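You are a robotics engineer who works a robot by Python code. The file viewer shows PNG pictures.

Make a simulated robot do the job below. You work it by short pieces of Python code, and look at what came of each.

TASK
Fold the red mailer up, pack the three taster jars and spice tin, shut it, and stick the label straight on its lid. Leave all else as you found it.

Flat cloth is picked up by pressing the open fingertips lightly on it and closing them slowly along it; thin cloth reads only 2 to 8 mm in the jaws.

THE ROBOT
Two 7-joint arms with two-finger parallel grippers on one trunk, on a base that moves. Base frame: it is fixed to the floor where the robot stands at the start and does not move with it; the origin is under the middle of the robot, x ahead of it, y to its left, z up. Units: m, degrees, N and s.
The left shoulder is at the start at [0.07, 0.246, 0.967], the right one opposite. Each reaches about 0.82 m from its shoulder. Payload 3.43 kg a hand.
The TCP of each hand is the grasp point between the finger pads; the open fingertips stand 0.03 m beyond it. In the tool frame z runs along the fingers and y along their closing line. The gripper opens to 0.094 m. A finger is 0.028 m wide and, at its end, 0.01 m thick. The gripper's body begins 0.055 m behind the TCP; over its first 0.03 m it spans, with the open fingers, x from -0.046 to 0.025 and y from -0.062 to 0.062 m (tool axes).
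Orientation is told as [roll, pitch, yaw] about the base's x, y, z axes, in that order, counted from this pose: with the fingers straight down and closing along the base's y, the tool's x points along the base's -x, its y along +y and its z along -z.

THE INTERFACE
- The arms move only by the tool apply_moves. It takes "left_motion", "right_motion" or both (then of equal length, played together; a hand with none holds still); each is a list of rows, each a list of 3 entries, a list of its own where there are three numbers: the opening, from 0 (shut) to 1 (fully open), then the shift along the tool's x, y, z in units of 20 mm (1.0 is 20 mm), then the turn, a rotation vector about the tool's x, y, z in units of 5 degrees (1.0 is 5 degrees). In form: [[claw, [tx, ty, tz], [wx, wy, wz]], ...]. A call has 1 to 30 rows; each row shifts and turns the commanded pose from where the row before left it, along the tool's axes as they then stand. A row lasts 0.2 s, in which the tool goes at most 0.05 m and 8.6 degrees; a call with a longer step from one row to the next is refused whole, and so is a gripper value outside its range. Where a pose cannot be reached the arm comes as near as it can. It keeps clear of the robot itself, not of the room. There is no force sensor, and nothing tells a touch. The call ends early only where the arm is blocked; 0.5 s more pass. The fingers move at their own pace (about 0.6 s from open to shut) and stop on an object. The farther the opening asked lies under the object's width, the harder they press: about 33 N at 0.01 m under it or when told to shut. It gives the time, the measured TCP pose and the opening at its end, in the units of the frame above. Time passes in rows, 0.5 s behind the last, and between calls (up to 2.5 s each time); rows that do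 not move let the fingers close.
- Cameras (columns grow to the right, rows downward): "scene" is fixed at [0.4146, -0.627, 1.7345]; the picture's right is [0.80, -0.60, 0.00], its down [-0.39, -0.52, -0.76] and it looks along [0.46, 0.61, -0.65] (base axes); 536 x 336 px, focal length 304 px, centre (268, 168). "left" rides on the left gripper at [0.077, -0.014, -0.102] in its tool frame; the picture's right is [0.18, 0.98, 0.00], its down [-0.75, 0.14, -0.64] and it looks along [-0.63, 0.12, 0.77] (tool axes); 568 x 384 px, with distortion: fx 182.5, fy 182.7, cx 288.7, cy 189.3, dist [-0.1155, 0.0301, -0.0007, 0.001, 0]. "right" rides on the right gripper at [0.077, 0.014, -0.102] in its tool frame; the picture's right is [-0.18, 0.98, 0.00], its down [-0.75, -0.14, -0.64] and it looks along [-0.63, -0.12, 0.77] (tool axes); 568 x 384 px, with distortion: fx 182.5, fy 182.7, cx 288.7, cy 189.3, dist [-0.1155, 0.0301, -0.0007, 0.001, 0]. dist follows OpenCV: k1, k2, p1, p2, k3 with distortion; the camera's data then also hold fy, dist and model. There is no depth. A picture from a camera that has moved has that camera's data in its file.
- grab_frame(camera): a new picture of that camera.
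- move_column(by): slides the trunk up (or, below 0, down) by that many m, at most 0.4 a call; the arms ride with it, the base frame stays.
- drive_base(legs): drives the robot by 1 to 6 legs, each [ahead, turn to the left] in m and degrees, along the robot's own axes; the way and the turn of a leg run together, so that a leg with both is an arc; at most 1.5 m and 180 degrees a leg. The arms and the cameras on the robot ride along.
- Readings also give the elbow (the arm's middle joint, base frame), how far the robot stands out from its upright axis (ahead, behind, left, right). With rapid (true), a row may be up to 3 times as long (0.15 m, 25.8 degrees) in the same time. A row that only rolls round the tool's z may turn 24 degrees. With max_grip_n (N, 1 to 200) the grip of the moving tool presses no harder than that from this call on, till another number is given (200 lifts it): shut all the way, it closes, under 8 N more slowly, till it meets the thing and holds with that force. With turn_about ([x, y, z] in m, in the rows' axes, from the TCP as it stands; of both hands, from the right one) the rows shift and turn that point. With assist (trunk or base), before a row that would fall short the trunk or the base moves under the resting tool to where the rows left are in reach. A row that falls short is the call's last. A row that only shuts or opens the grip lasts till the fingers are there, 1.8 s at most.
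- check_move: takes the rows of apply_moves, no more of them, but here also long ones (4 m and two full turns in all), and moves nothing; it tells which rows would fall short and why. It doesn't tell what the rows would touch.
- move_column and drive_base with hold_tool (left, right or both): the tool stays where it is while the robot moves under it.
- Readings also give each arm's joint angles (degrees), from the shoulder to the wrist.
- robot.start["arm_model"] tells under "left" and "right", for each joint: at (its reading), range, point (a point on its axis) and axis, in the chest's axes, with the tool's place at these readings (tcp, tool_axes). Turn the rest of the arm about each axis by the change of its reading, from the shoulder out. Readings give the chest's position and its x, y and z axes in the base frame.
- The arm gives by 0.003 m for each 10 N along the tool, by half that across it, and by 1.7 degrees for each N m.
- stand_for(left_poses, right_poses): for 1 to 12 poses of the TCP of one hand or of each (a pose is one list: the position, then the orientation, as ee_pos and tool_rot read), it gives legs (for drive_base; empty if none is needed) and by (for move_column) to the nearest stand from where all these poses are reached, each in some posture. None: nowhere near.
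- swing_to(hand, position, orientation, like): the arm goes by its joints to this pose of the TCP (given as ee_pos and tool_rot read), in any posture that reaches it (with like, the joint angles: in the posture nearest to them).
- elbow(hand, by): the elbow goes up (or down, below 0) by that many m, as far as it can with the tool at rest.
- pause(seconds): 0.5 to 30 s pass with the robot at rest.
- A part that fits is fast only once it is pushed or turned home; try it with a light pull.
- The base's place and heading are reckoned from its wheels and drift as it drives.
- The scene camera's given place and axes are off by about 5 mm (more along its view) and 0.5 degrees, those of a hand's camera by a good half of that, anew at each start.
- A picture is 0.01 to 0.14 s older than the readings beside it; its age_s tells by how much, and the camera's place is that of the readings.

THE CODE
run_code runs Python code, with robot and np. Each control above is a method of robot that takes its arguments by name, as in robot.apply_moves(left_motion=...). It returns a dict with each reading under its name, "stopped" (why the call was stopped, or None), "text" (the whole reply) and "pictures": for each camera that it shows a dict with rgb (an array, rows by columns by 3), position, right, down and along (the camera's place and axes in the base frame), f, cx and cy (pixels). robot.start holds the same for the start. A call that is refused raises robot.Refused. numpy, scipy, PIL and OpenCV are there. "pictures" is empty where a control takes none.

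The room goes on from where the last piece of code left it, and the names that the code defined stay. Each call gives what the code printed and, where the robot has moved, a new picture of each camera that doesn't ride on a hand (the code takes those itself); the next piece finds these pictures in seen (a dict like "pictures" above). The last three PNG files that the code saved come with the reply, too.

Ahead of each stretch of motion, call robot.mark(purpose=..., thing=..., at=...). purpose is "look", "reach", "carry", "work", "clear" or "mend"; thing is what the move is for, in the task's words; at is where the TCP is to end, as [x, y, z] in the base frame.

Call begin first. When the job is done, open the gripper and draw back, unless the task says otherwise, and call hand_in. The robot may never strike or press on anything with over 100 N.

Request:
begin()

```text
The code runs in /workdir/runs/start0.
time: 0.0
left_ee_pos: [0.4176, 0.075, 1.0092]
left_tool_rot: [-0.1, 0.0, 0.0]
left_finger_gap: 0.0942
left_joint angles: [169.6, 7.4, 34.8, 98.8, 15.1, -91.9, 63.8]
left_elbow: [0.1474, 0.2667, 1.245]
right_ee_pos: [0.4378, -0.3207, 0.9943]
right_tool_rot: [0.0, 0.0, 0.0]
right_finger_gap: 0.0939
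right_joint angles: [169.6, -19.1, -26.7, 103.3, 49.4, -91.5, -2.9]
right_elbow: [0.1468, -0.1677, 1.2345]
trunk travel left (down, up): [-0.547, 0.293]
robot x, y, heading: [-0.0006, 0.0009, -0.0]
stands out: [0.485, 0.272, 0.332, 0.383]
chest position: [0.0004, -0.0001, 0.9671]
chest axes: [[1.0, 0.0, -0.0001], [0.0, 1.0, 0.0], [0.0001, 0.0, 1.0]]
at 0 s; pictures: scene
```

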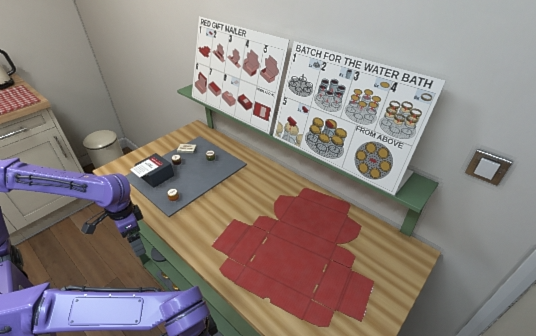

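```python
from PIL import Image
import cv2, json
print(robot.start.keys())
for k,v in robot.start.items():
    if k not in('pictures','text'): print(k, v)
def save(p,name,s=2):
    im=Image.fromarray(p['rgb']); im=im.resize((im.width*s,im.height*s),Image.LANCZOS); im.save(name)
P={}
for c in ['scene','left','right']:
    r=robot.grab_frame(camera=c); p=r['pictures'][c]; P[c]=p
    print({k:v for k,v in p.items() if k!='rgb'})
    save(p,c+'.png',3 if c=='scene' else 2)
```

```text
dict_keys(['stopped', 'text', 'time', 'left_ee_pos', 'left_tool_rot', 'left_finger_gap', 'left_joint angles', 'left_elbow', 'right_ee_pos', 'right_tool_rot', 'right_finger_gap', 'right_joint angles', 'right_elbow', 'trunk travel left (down, up)', 'robot x, y, heading', 'stands out', 'chest position', 'chest axes', 'pictures', 'arm_model'])
stopped None
time 0.0
left_ee_pos [0.4176, 0.075, 1.0092]
left_tool_rot [-0.1, 0.0, 0.0]
left_finger_gap 0.0942
left_joint angles [169.6, 7.4, 34.8, 98.8, 15.1, -91.9, 63.8]
left_elbow [0.1474, 0.2667, 1.245]
right_ee_pos [0.4378, -0.3207, 0.9943]
right_tool_rot [0.0, 0.0, 0.0]
right_finger_gap 0.0939
right_joint angles [169.6, -19.1, -26.7, 103.3, 49.4, -91.5, -2.9]
right_elbow [0.1468, -0.1677, 1.2345]
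trunk travel left (down, up) [-0.547, 0.293]
robot x, y, heading [-0.0006, 0.0009, -0.0]
stands out [0.485, 0.272, 0.332, 0.383]
chest position [0.0004, -0.0001, 0.9671]
chest axes [[1.0, 0.0, -0.0001], [0.0, 1.0, 0.0], [0.0001, 0.0, 1.0]]
arm_model {'left': {'at': [169.6, 7.4, 34.81, 98.84, 15.08, -91.93, 63.82], 'range': [[-66.0, 170.0], [-23.0, 147.0], [-147.0, 147.0], [2.0, 144.0], [-164.0, 164.0], [-164.0, 164.0], [-172.0, 172.0]], 'point': [[0.0699, 0.1771, 0.0001], [0.0699, 0.2463, 0.0001], [0.0854, 0.2575, 0.0848], [0.146, 0.2668, 0.2802], [0.2389, 0.206, 0.2844], [0.4171, 0.0743, 0.2333], [0.4171, 0.0743, 0.1783]], 'axis': [[0.0, -1.0, 0.0], [-0.9836, 0.0, 0.1804], [-0.1789, -0.1288, -0.9754], [0.5424, 0.8142, -0.2071], [-0.7836, 0.5792, 0.2248], [-0.7772, -0.382, 0.5001], [-0.0002, 0.0001, 1.0]], 'slides': [False, False, False, False, False, False, False], 'tcp': [0.4172, 0.0743, 0.0433], 'tool_axes': [[-1.0, -0.0001, -0.0002], [-0.0001, 1.0, -0.0001], [0.0002, -0.0001, -1.0]]}, 'right': {'at': [169.6, -19.06, -26.65, 103.26, 49.41, -91.52, -2.88], 'range': [[-66.0, 170.0], [-23.0, 147.0], [-147.0, 147.0], [2.0, 144.0], [-164.0, 164.0], [-164.0, 164.0], [-172.0, 172.0]], 'point': [[0.0699, -0.177, 0.0001], [0.0699, -0.2462, 0.0001], [0.0847, -0.2179, 0.0808], [0.1461, -0.1642, 0.2687], [0.2474, -0.2099, 0.2709], [0.4389, -0.3208, 0.2186], [0.4389, -0.3208, 0.1636]], 'axis': [[0.0, -1.0, 0.0], [0.9836, 0.0, -0.1804], [0.1705, 0.3266, 0.9296], [0.3886, 0.8447, -0.3681], [0.8422, -0.4876, -0.2299], [-0.0434, -0.8649, -0.5001], [0.0003, -0.0001, -1.0]], 'slides': [False, False, False, False, False, False, False], 'tcp': [0.439, -0.3208, 0.0286], 'tool_axes': [[-1.0, 0.0, -0.0003], [0.0, 1.0, -0.0001], [0.0003, -0.0001, -1.0]]}}
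{'position': array([ 0.4146, -0.627 ,  1.7345]), 'right': array([ 0.801 , -0.5986,  0.    ]), 'down': array([-0.3865, -0.5171, -0.7637]), 'along': array([ 0.4572,  0.6117, -0.6456]), 'f': 304.4, 'cx': 268.0, 'cy': 168.0, 'age_s': 0.078}
{'position': array([0.3405, 0.0604, 1.1109]), 'right': array([-1.846e-01,  9.828e-01,  3.000e-04]), 'down': array([0.7535, 0.1413, 0.6421]), 'along': array([ 0.631 ,  0.1187, -0.7666]), 'f': 182.5, 'cx': 288.7, 'cy': 189.3, 'fy': 182.7, 'dist': array([-0.1155,  0.0301, -0.0007,  0.001 ,  0.    ]), 'model': 'radial', 'age_s': 0.041}
{'position': array([ 0.3606, -0.3073,  1.0955]), 'right': array([0.1843, 0.9829, 0.    ]), 'down': array([ 0.7532, -0.1414,  0.6424]), 'along': array([ 0.6314, -0.1184, -0.7664]), 'f': 182.5, 'cx': 288.7, 'cy': 189.3, 'fy': 182.7, 'dist': array([-0.1155,  0.0301, -0.0007,  0.001 ,  0.    ]), 'model': 'radial', 'age_s': 0.025}
at 0 s; pictures: scene.png, left.png, right.png
```

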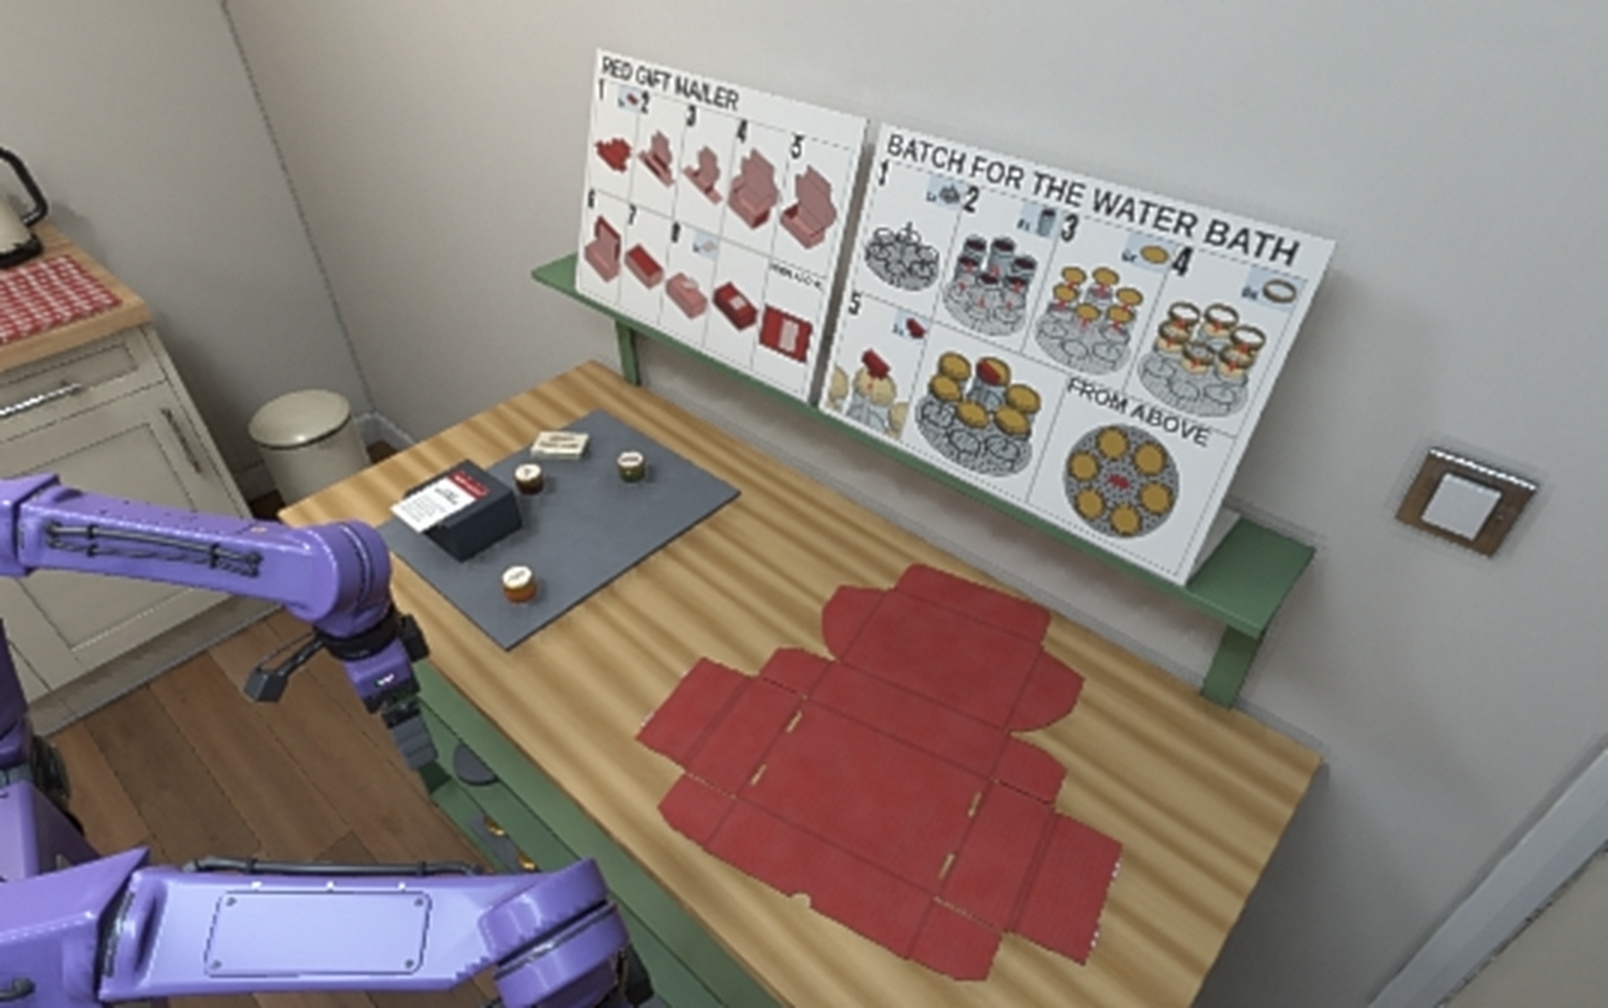

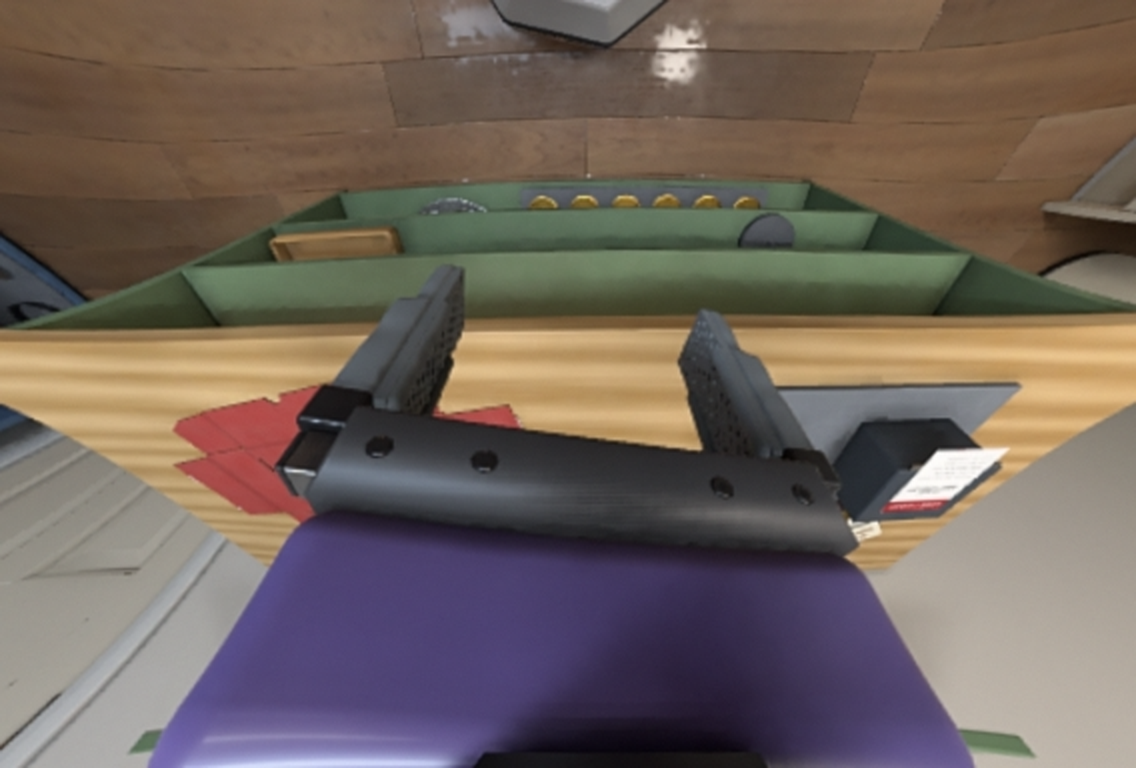

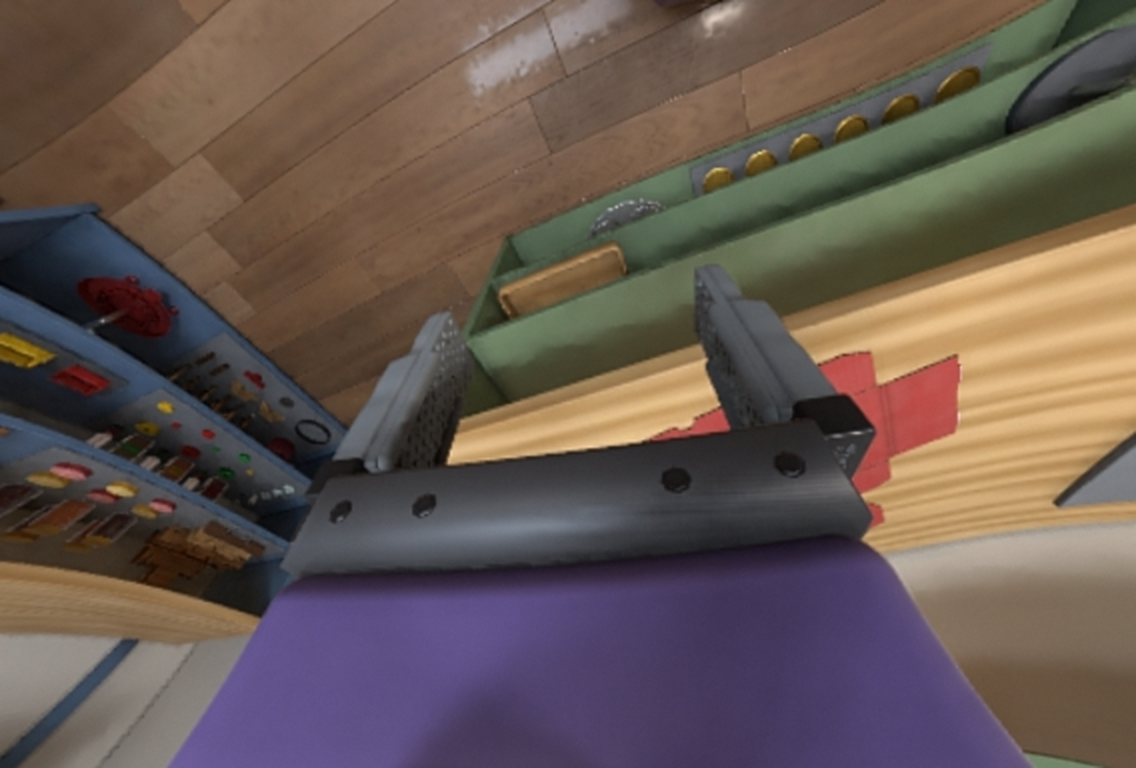

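```python
def avg(c,n=8):
    a=[];
    for i in range(n):
        p=robot.grab_frame(camera=c)['pictures'][c]; a.append(p['rgb'].astype(float))
    p=dict(p); p['rgb']=np.clip(np.mean(a,0),0,255).astype(np.uint8); return p
def crop(p,box,name,s=6):
    im=Image.fromarray(p['rgb']).crop(box); im=im.resize((im.width*s,im.height*s),Image.BICUBIC); im.save(name)
S0=avg('scene',8)
crop(S0,(185,10,295,140),'card.png',9)
crop(S0,(200,180,390,336),'blank.png',7)
crop(S0,(115,125,255,225),'tray.png',9)
```

```text
at 0 s; pictures: card.png, blank.png, tray.png
```

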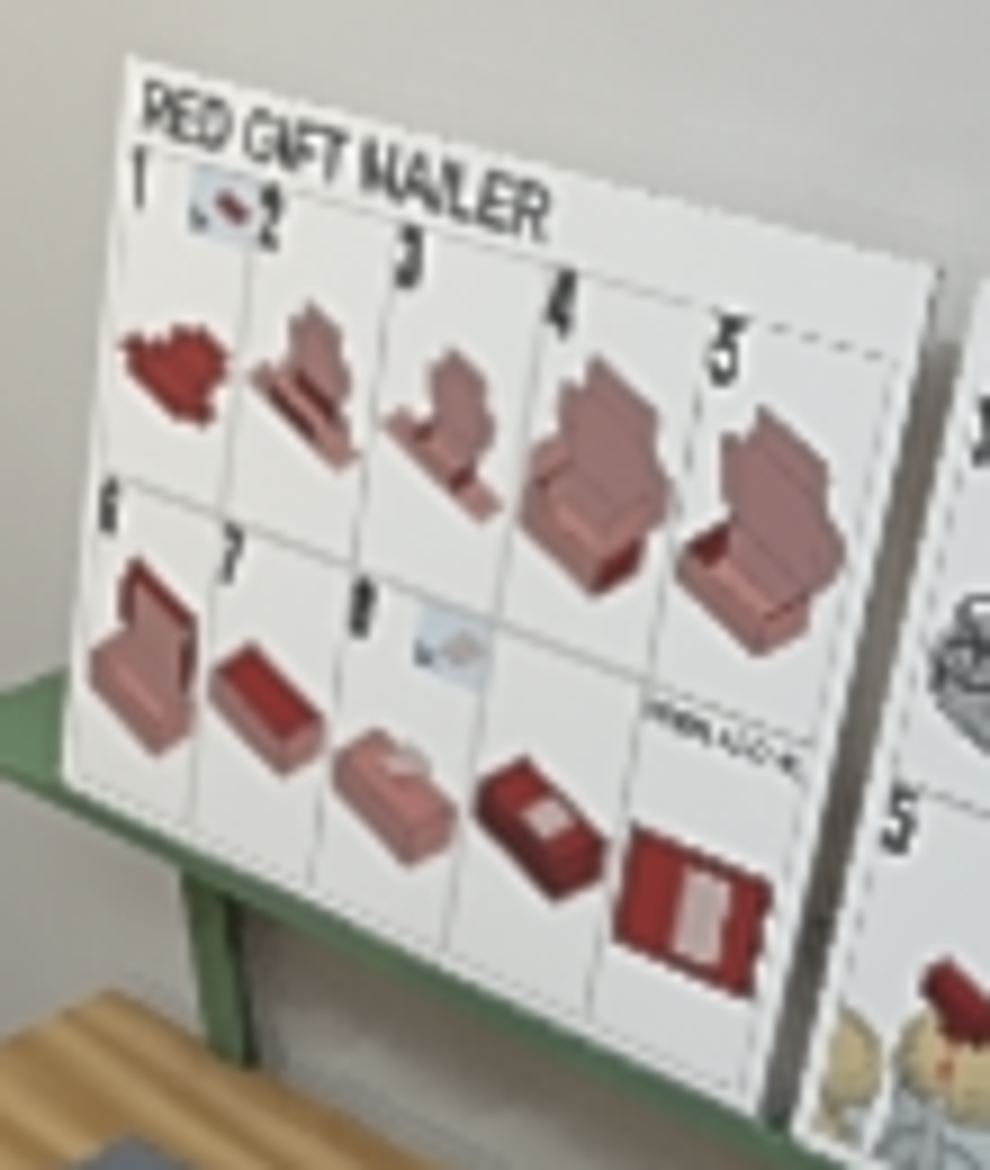

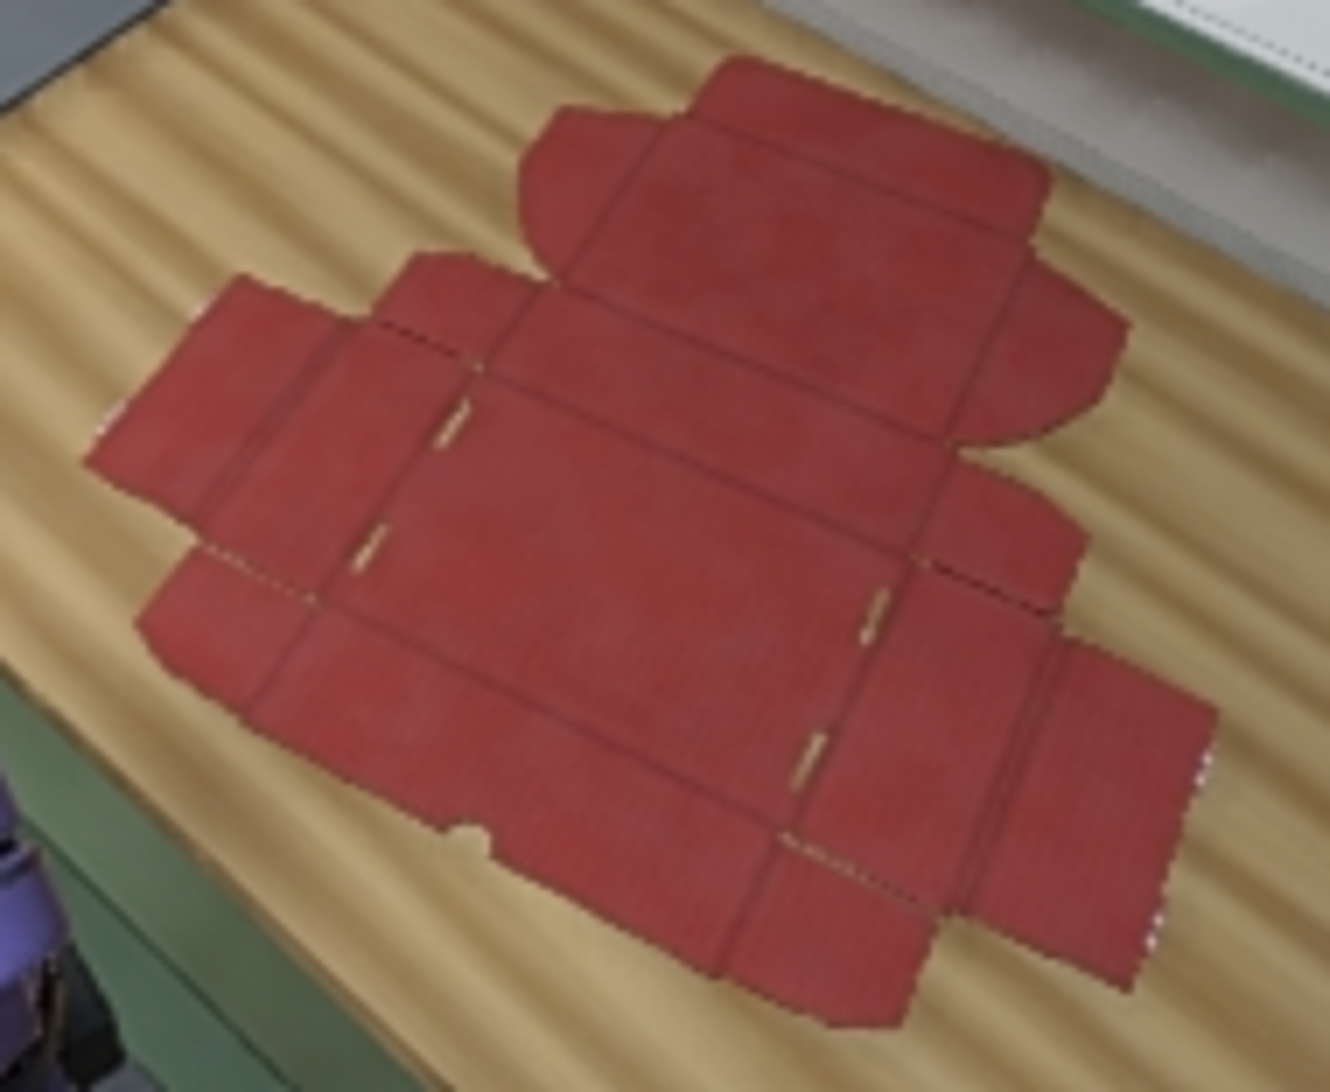

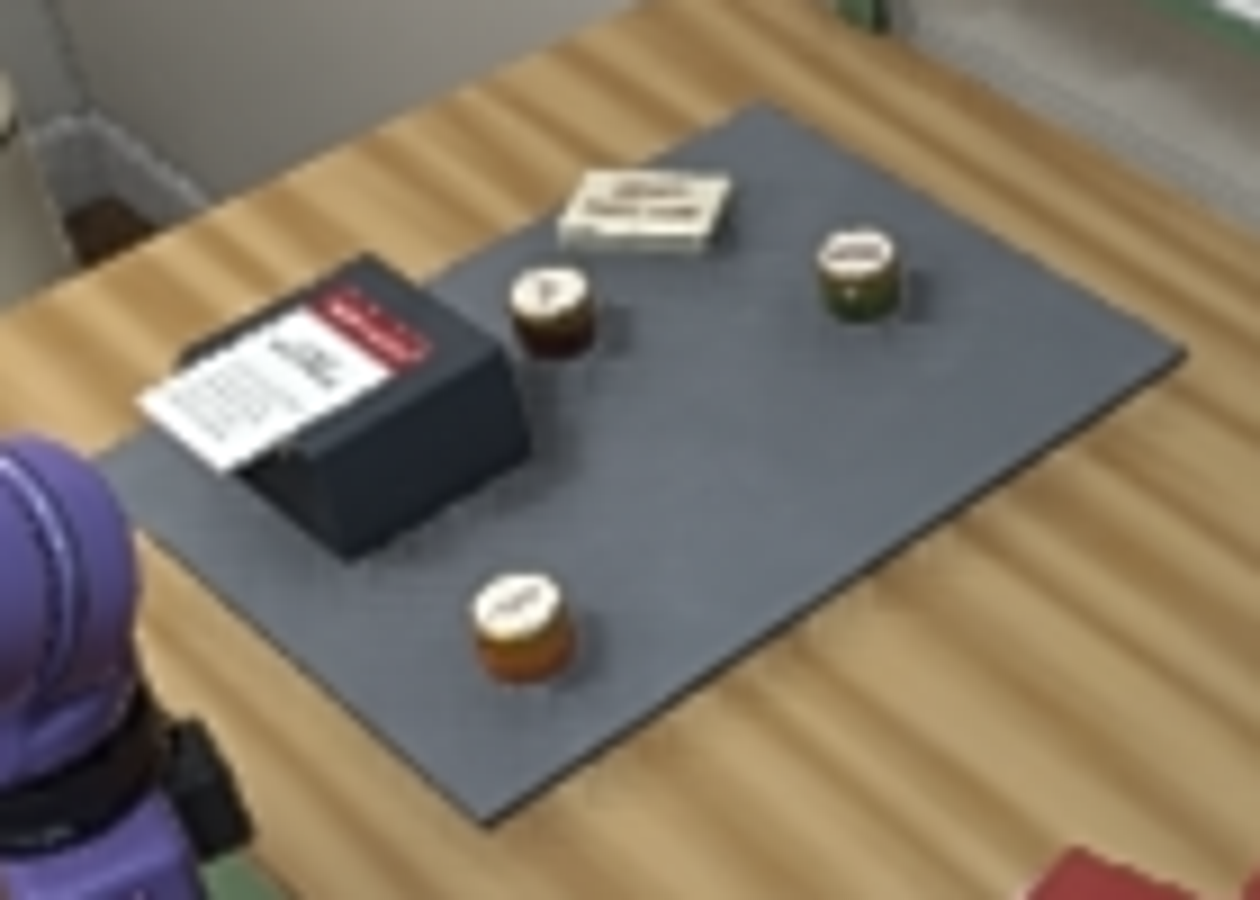

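```python
def ray(p,u,v):
    if 'dist' in p:
        K=np.array([[p['f'],0,p['cx']],[0,p['fy'],p['cy']],[0,0,1]])
        x,y=cv2.undistortPointsIter(np.array([[[u,v]]],float),K,np.array(p['dist']),None,None,(cv2.TERM_CRITERIA_COUNT|cv2.TERM_CRITERIA_EPS,100,1e-9))[0,0]
    else:
        x=(u-p['cx'])/p['f']; y=(v-p['cy'])/p['f']
    d=p['along']+x*p['right']+y*p['down']; return np.array(p['position']),d/np.linalg.norm(d)
def proj(p,X):
    X=np.atleast_2d(X)-p['position']
    c=np.stack([X@p['right'],X@p['down'],X@p['along']],1)
    x=c[:,0]/c[:,2]; y=c[:,1]/c[:,2]
    if 'dist' in p:
        k1,k2,p1,p2,k3=p['dist']; r2=x*x+y*y; s=1+k1*r2+k2*r2*r2+k3*r2**3
        x,y=x*s+2*p1*x*y+p2*(r2+2*x*x), y*s+p1*(r2+2*y*y)+2*p2*x*y
        return np.stack([p['f']*x+p['cx'],p['fy']*y+p['cy']],1)
    return np.stack([p['f']*x+p['cx'],p['f']*y+p['cy']],1)
def onz(p,u,v,z):
    o,d=ray(p,u,v); return o+d*(z-o[2])/d[2]
def tri(*obs):
    A=np.zeros((3,3));b=np.zeros(3);R=[]
    for p,u,v in obs:
        o,d=ray(p,u,v); M=np.eye(3)-np.outer(d,d); A+=M;b+=M@o;R.append((M,o))
    X=np.linalg.solve(A,b); return X,[round(float(np.linalg.norm(M@(X-o))),4) for M,o in R]
np.set_printoptions(precision=4,suppress=True,linewidth=150)
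L0=avg('left',6); R0=avg('right',6)
crop(L0,(70,170,290,280),'l1.png',6)
crop(L0,(380,170,540,290),'l2.png',7)
crop(R0,(310,160,568,280),'r1.png',6)
```

```text
at 0 s; pictures: l1.png, l2.png, r1.png
```

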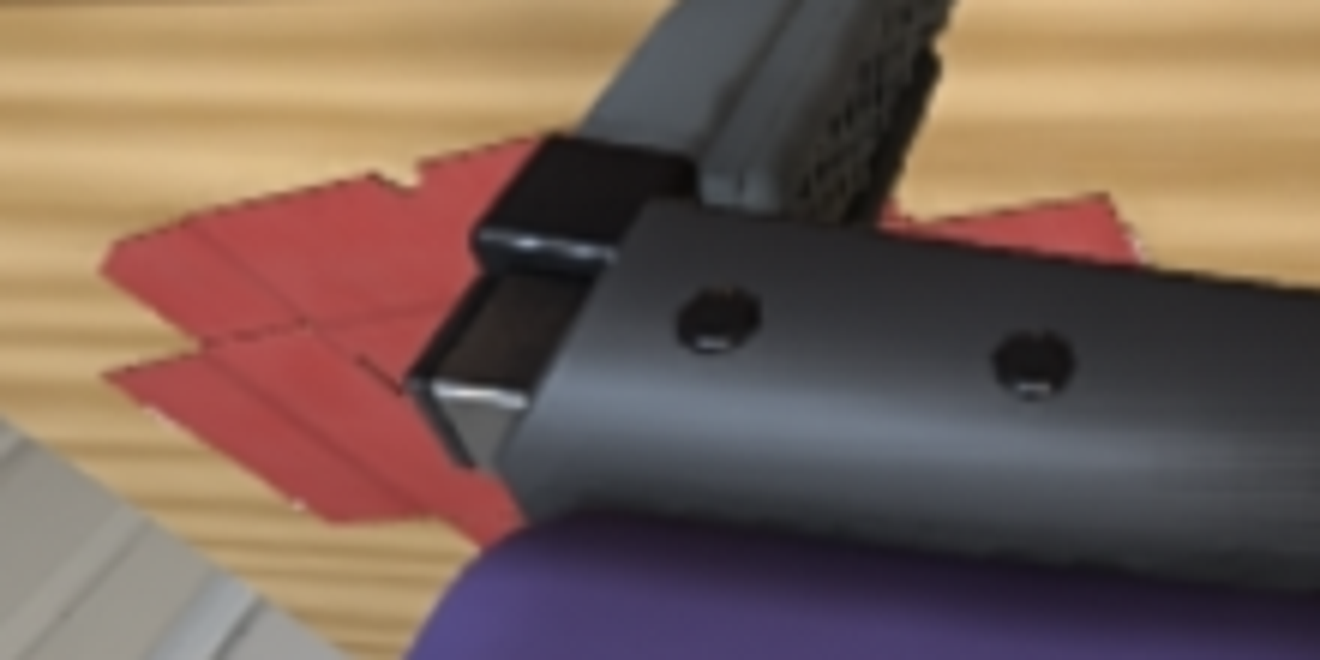

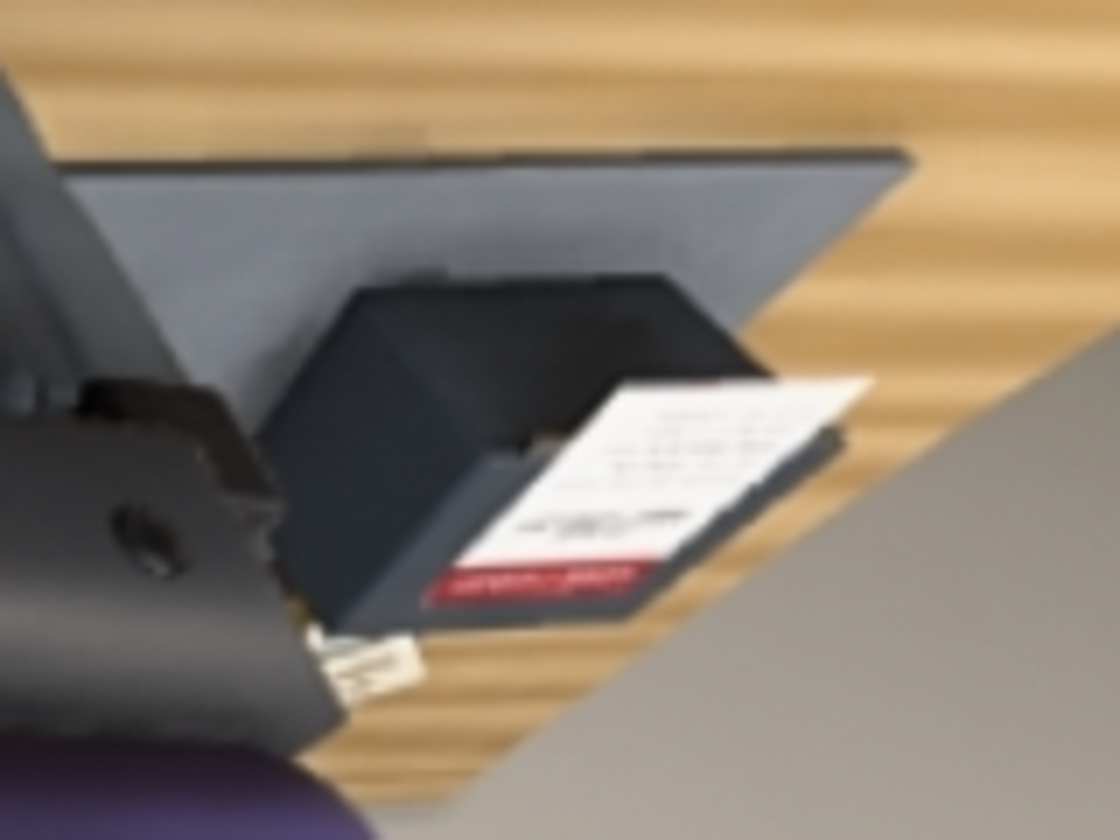

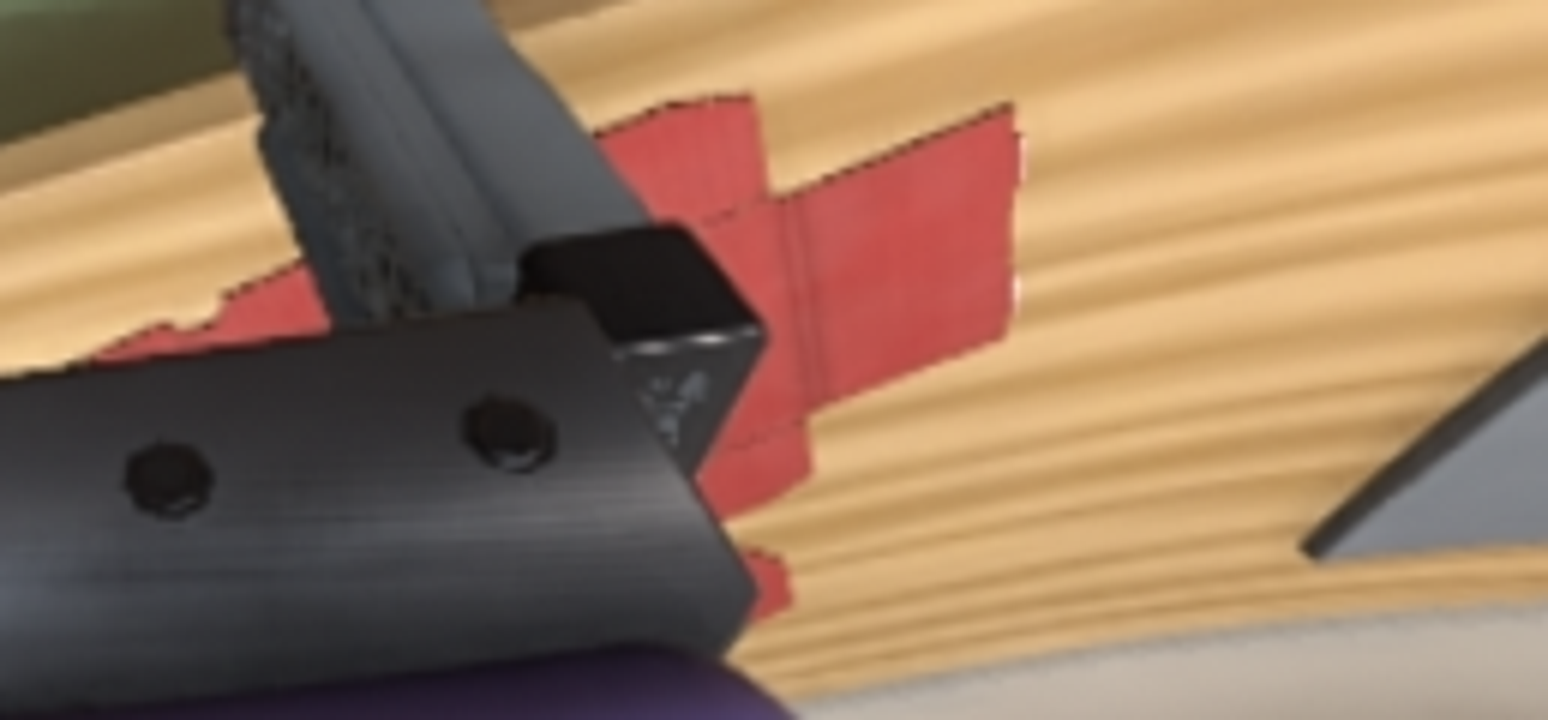

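```python
def cp(box,s): return lambda X,Y:(box[0]+X/s-0.5,box[1]+Y/s-0.5)
sb=cp((200,180),7); st=cp((115,125),9); l1=cp((70,170),6); l2=cp((380,170),7); r1=cp((310,160),6)
print('Linner front',tri((S0,*sb(83,461)),(L0,*l1(1106,195)),(R0,*r1(1012,103))))
print('Linner back',tri((S0,*sb(240,273)),(R0,*r1(1005,338))))
print('Rinner front',tri((S0,*sb(1131,991)),(L0,*l1(103,376))))
print('Rinner back',tri((S0,*sb(1218,711)),(L0,*l1(330,523))))
print('base FR',tri((S0,*sb(783,835)),(L0,*l1(308,323))))
print('notch',tri((S0,*sb(470,826)),(L0,*l1(405,187)),(R0,*r1(195,329))))
print('ear FR',tri((S0,*sb(899,1027)),(L0,*l1(101,269))))
print('ear FL',tri((S0,*sb(135,622)),(R0,*r1(752,95))))
print('mat far right',tri((S0,*st(1187,350)),(R0,*r1(1315,560))))
print('label near right',tri((S0,*st(223,472)),(L0,*l2(622,381))))
print('label near left',tri((S0,*st(137,402)),(L0,*l2(876,377))))
print('label far right',tri((S0,*st(432,347)),(L0,*l2(422,607))))
print('disp near right bottom',tri((S0,*st(348,560)),(L0,*l2(360,289))))
print('disp far right top',tri((S0,*st(503,345)),(L0,*l2(337,634))))
print('disp far left top',tri((S0,*st(368,252)),(L0,*l2(628,618))))
```

```text
Linner front (array([0.6392, 0.0358, 0.8106]), [0.0122, 0.0005, 0.0126])
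Linner back (array([0.7716, 0.0947, 0.8128]), [0.0129, 0.0129])
Rinner front (array([ 0.8706, -0.4753,  0.8119]), [0.0011, 0.0011])
Rinner back (array([ 1.0033, -0.4152,  0.8118]), [0.0017, 0.0017])
base FR (array([ 0.7984, -0.3388,  0.8122]), [0.0, 0.0])
notch (array([ 0.6886, -0.2488,  0.8139]), [0.0039, 0.0012, 0.0047])
ear FR (array([ 0.781 , -0.4278,  0.8109]), [0.0004, 0.0004])
ear FL (array([ 0.6192, -0.0585,  0.8049]), [0.0104, 0.0104])
mat far right (array([0.9947, 0.3442, 0.8202]), [0.0152, 0.0152])
label near right (array([0.5455, 0.4645, 0.8896]), [0.012, 0.012])
label near left (array([0.526 , 0.5261, 0.8982]), [0.0126, 0.0126])
label far right (array([0.6591, 0.4885, 0.8941]), [0.0114, 0.0114])
disp near right bottom (array([0.589 , 0.4646, 0.809 ]), [0.01, 0.01])
disp far right top (array([0.6905, 0.4813, 0.8862]), [0.0125, 0.0125])
disp far left top (array([0.6611, 0.5844, 0.8924]), [0.0126, 0.0126])
at 0 s; pictures: none, as the robot has not moved
```

```python
print(tri((L0,*l1(1106,195)),(R0,*r1(1012,103))))
print(tri((L0,*l1(405,187)),(R0,*r1(195,329))))
print(tri((L0,*l1(372,175)),(R0,*r1(165,325))))
print(tri((L0,*l1(420,163)),(R0,*r1(225,295))))
for z in [0.80,0.81,0.82]:
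    print(z)
    for n,o in dict(LF=[(S0,*sb(83,461)),(L0,*l1(1106,195)),(R0,*r1(1012,103))],LB=[(S0,*sb(240,273)),(R0,*r1(1005,338))],RF=[(S0,*sb(1131,991)),(L0,*l1(103,376))],RB=[(S0,*sb(1218,711)),(L0,*l1(330,523))],notch=[(S0,*sb(470,826)),(L0,*l1(405,187)),(R0,*r1(195,329))]).items():
        print(n,[onz(*a,z)[:2] for a in o])
def topview(p,z,x0,x1,y0,y1,res=0.001,name=None,grid=0.05):
    xs=np.arange(x1,x0,-res); ys=np.arange(y1,y0,-res)
    X,Y=np.meshgrid(xs,ys,indexing='ij')
    pts=np.stack([X.ravel(),Y.ravel(),np.full(X.size,z)],1)
    uv=proj(p,pts).reshape(*X.shape,2).astype(np.float32)
    im=cv2.remap(p['rgb'],uv[...,0],uv[...,1],cv2.INTER_CUBIC)
    if grid:
        im=im.copy()
        for x in np.arange(np.ceil(x0/grid)*grid,x1,grid):
            r=int(round((x1-x)/res)); cv2.line(im,(0,r),(12,r),(0,255,255),1); cv2.putText(im,'%.2f'%x,(14,r+4),0,0.4,(0,255,255),1)
            for y in np.arange(np.ceil(y0/grid)*grid,y1,grid):
                c=int(round((y1-y)/res)); cv2.drawMarker(im,(c,r),(0,255,255),cv2.MARKER_CROSS,5,1)
        for y in np.arange(np.ceil(y0/grid)*grid,y1,grid):
            c=int(round((y1-y)/res)); cv2.putText(im,'%.2f'%y,(c-18,12),0,0.4,(0,255,255),1)
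    if name: Image.fromarray(im).save(name)
    return im
topview(S0,0.812,0.45,1.25,-0.65,0.8,0.001,'top.png');
topview(L0,0.812,0.45,1.25,-0.65,0.8,0.001,'topl.png');
topview(R0,0.812,0.45,1.25,-0.65,0.8,0.001,'topr.png');
```

```text
(array([0.626 , 0.0364, 0.8224]), [0.0014, 0.0014])
(array([ 0.6831, -0.2451,  0.819 ]), [0.0001, 0.0001])
(array([ 0.678 , -0.2565,  0.8196]), [0.0, 0.0])
(array([ 0.6679, -0.234 ,  0.8182]), [0.0003, 0.0003])
0.8
LF [array([0.6482, 0.0315]), array([0.6503, 0.0345]), array([0.6457, 0.0632])]
LB [array([0.7813, 0.0908]), array([0.7908, 0.1309])]
RF [array([ 0.8754, -0.4739]), array([ 0.8934, -0.4969])]
RB [array([ 1.0092, -0.4137]), array([ 1.0327, -0.4346])]
notch [array([ 0.6931, -0.2472]), array([ 0.7052, -0.2649]), array([ 0.7054, -0.2409])]
0.81
LF [array([0.6457, 0.0244]), array([0.6403, 0.0353]), array([0.636 , 0.0507])]
LB [array([0.7774, 0.0831]), array([0.7762, 0.1161])]
RF [array([ 0.8705, -0.4756]), array([ 0.8756, -0.479 ])]
RB [array([ 1.0028, -0.4159]), array([ 1.0104, -0.4186])]
notch [array([ 0.6901, -0.2513]), array([ 0.6935, -0.2545]), array([ 0.6937, -0.2431])]
0.82
LF [array([0.6432, 0.0174]), array([0.6303, 0.0361]), array([0.6264, 0.0382])]
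LB [array([0.7734, 0.0754]), array([0.7617, 0.1012])]
RF [array([ 0.8656, -0.4772]), array([ 0.8578, -0.4611])]
RB [array([ 0.9964, -0.4182]), array([ 0.9882, -0.4027])]
notch [array([ 0.6871, -0.2554]), array([ 0.6818, -0.244 ]), array([ 0.6821, -0.2454])]
at 0 s; pictures: top.png, topl.png, topr.png
```

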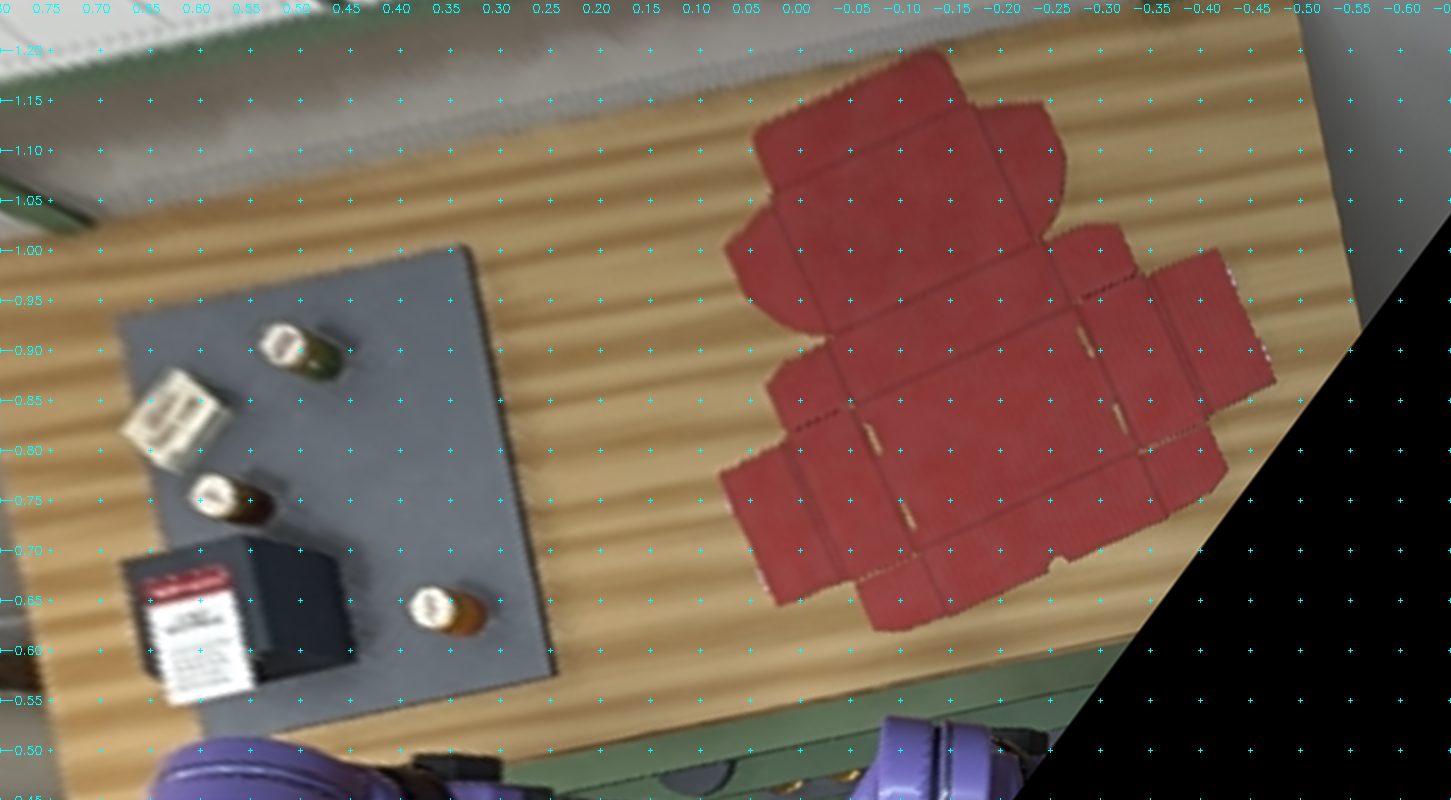

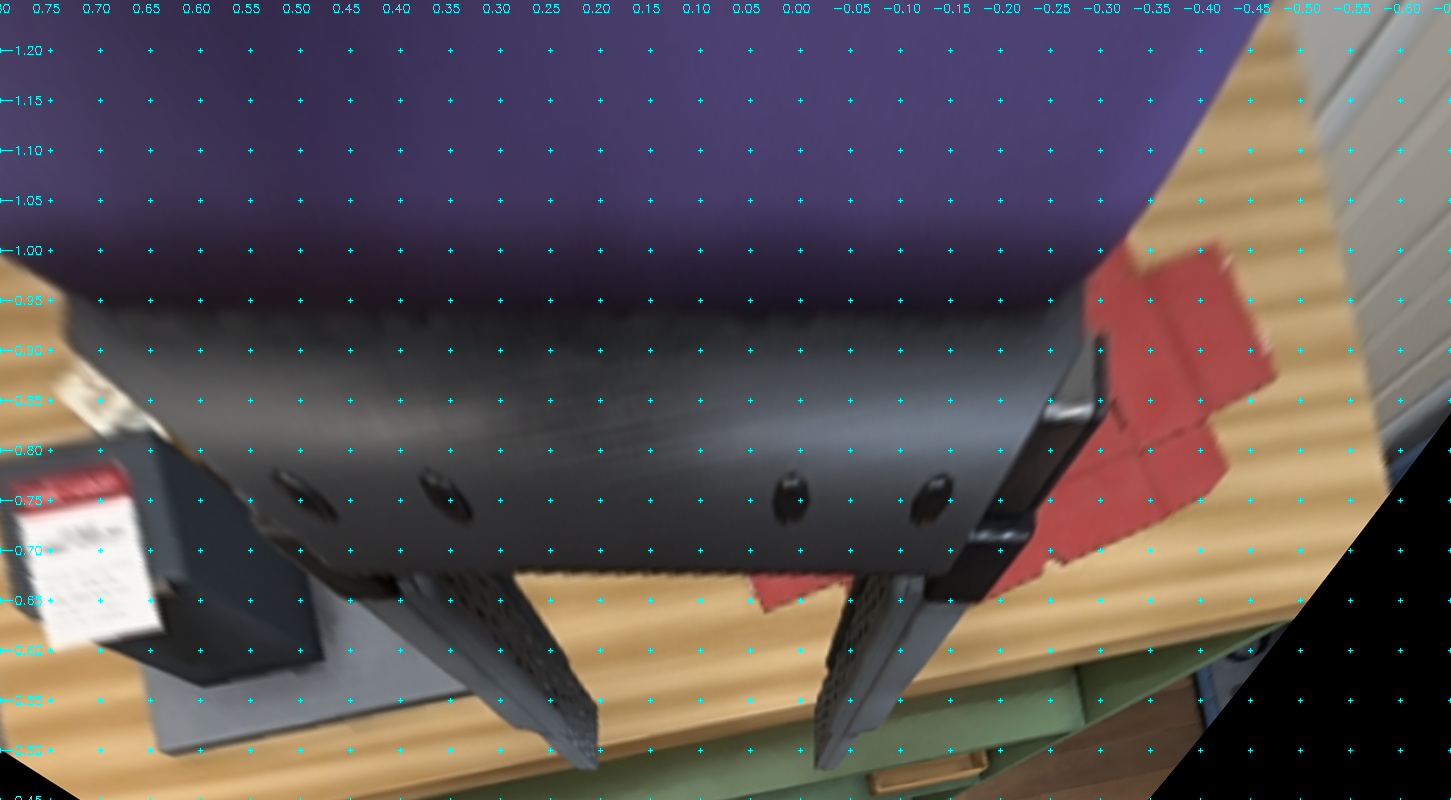

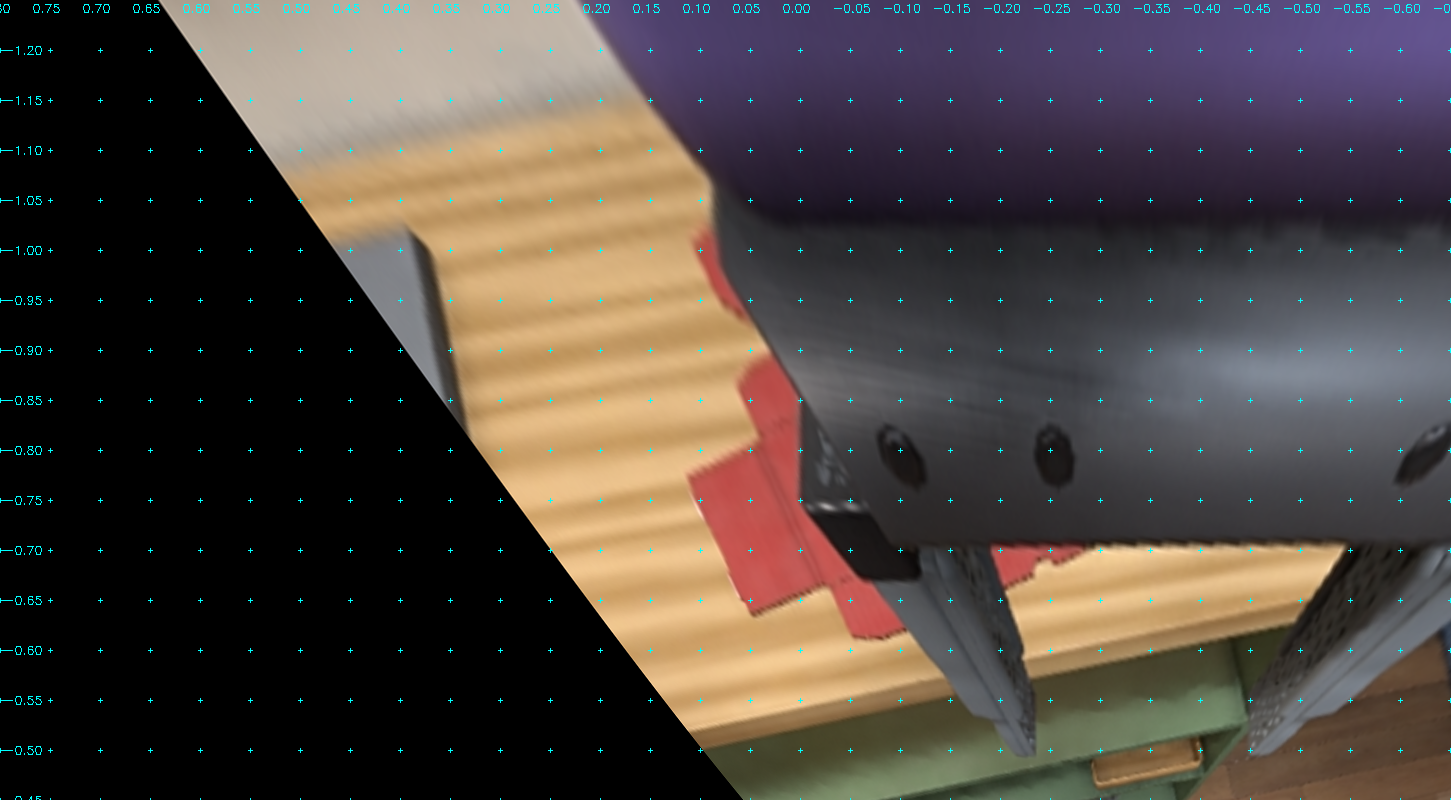

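```python
crop(L0,(220,0,360,130),'a.png',7)
crop(S0,(380,160,460,280),'b.png',8)
im=np.vstack([L0['rgb'],R0['rgb']]); Image.fromarray(im).resize((1136,1536),Image.BICUBIC).save('c.png')
for z in [0,0.1,0.2,0.3,0.4]:
    print(z,onz(L0,302,22,z),onz(L0,253,11,z),onz(L0,333,0,z))
print('cabinet floor edge',onz(L0,290,90,0.0),onz(L0,172,96,0.05),onz(L0,404,90,0.05))
print('shelf right front',tri((S0,1258/3,635/3),(L0,130/2,750/2)))
print('shelf left front',tri((S0,532/3,272/3),(L0,1032/2,755/2)))
```

```text
0 [0.233  0.1035 0.    ] [ 0.2336 -0.1278  0.    ] [0.1297 0.2226 0.    ]
0.1 [0.2427 0.0996 0.1   ] [ 0.2433 -0.1109  0.1   ] [0.1487 0.208  0.1   ]
0.2 [0.2524 0.0958 0.2   ] [ 0.2529 -0.094   0.2   ] [0.1677 0.1934 0.2   ]
0.3 [0.262  0.0919 0.3   ] [ 0.2625 -0.077   0.3   ] [0.1867 0.1788 0.3   ]
0.4 [0.2717 0.088  0.4   ] [ 0.2721 -0.0601  0.4   ] [0.2056 0.1642 0.4   ]
cabinet floor edge [0.544 0.106 0.   ] [ 0.6664 -0.5433  0.05  ] [0.401  0.7143 0.05  ]
shelf right front (array([ 1.1138, -0.4139,  1.0811]), [0.0064, 0.0064])
shelf left front (array([0.8702, 0.7316, 1.0805]), [0.0143, 0.0143])
at 0 s; pictures: a.png, b.png, c.png
```

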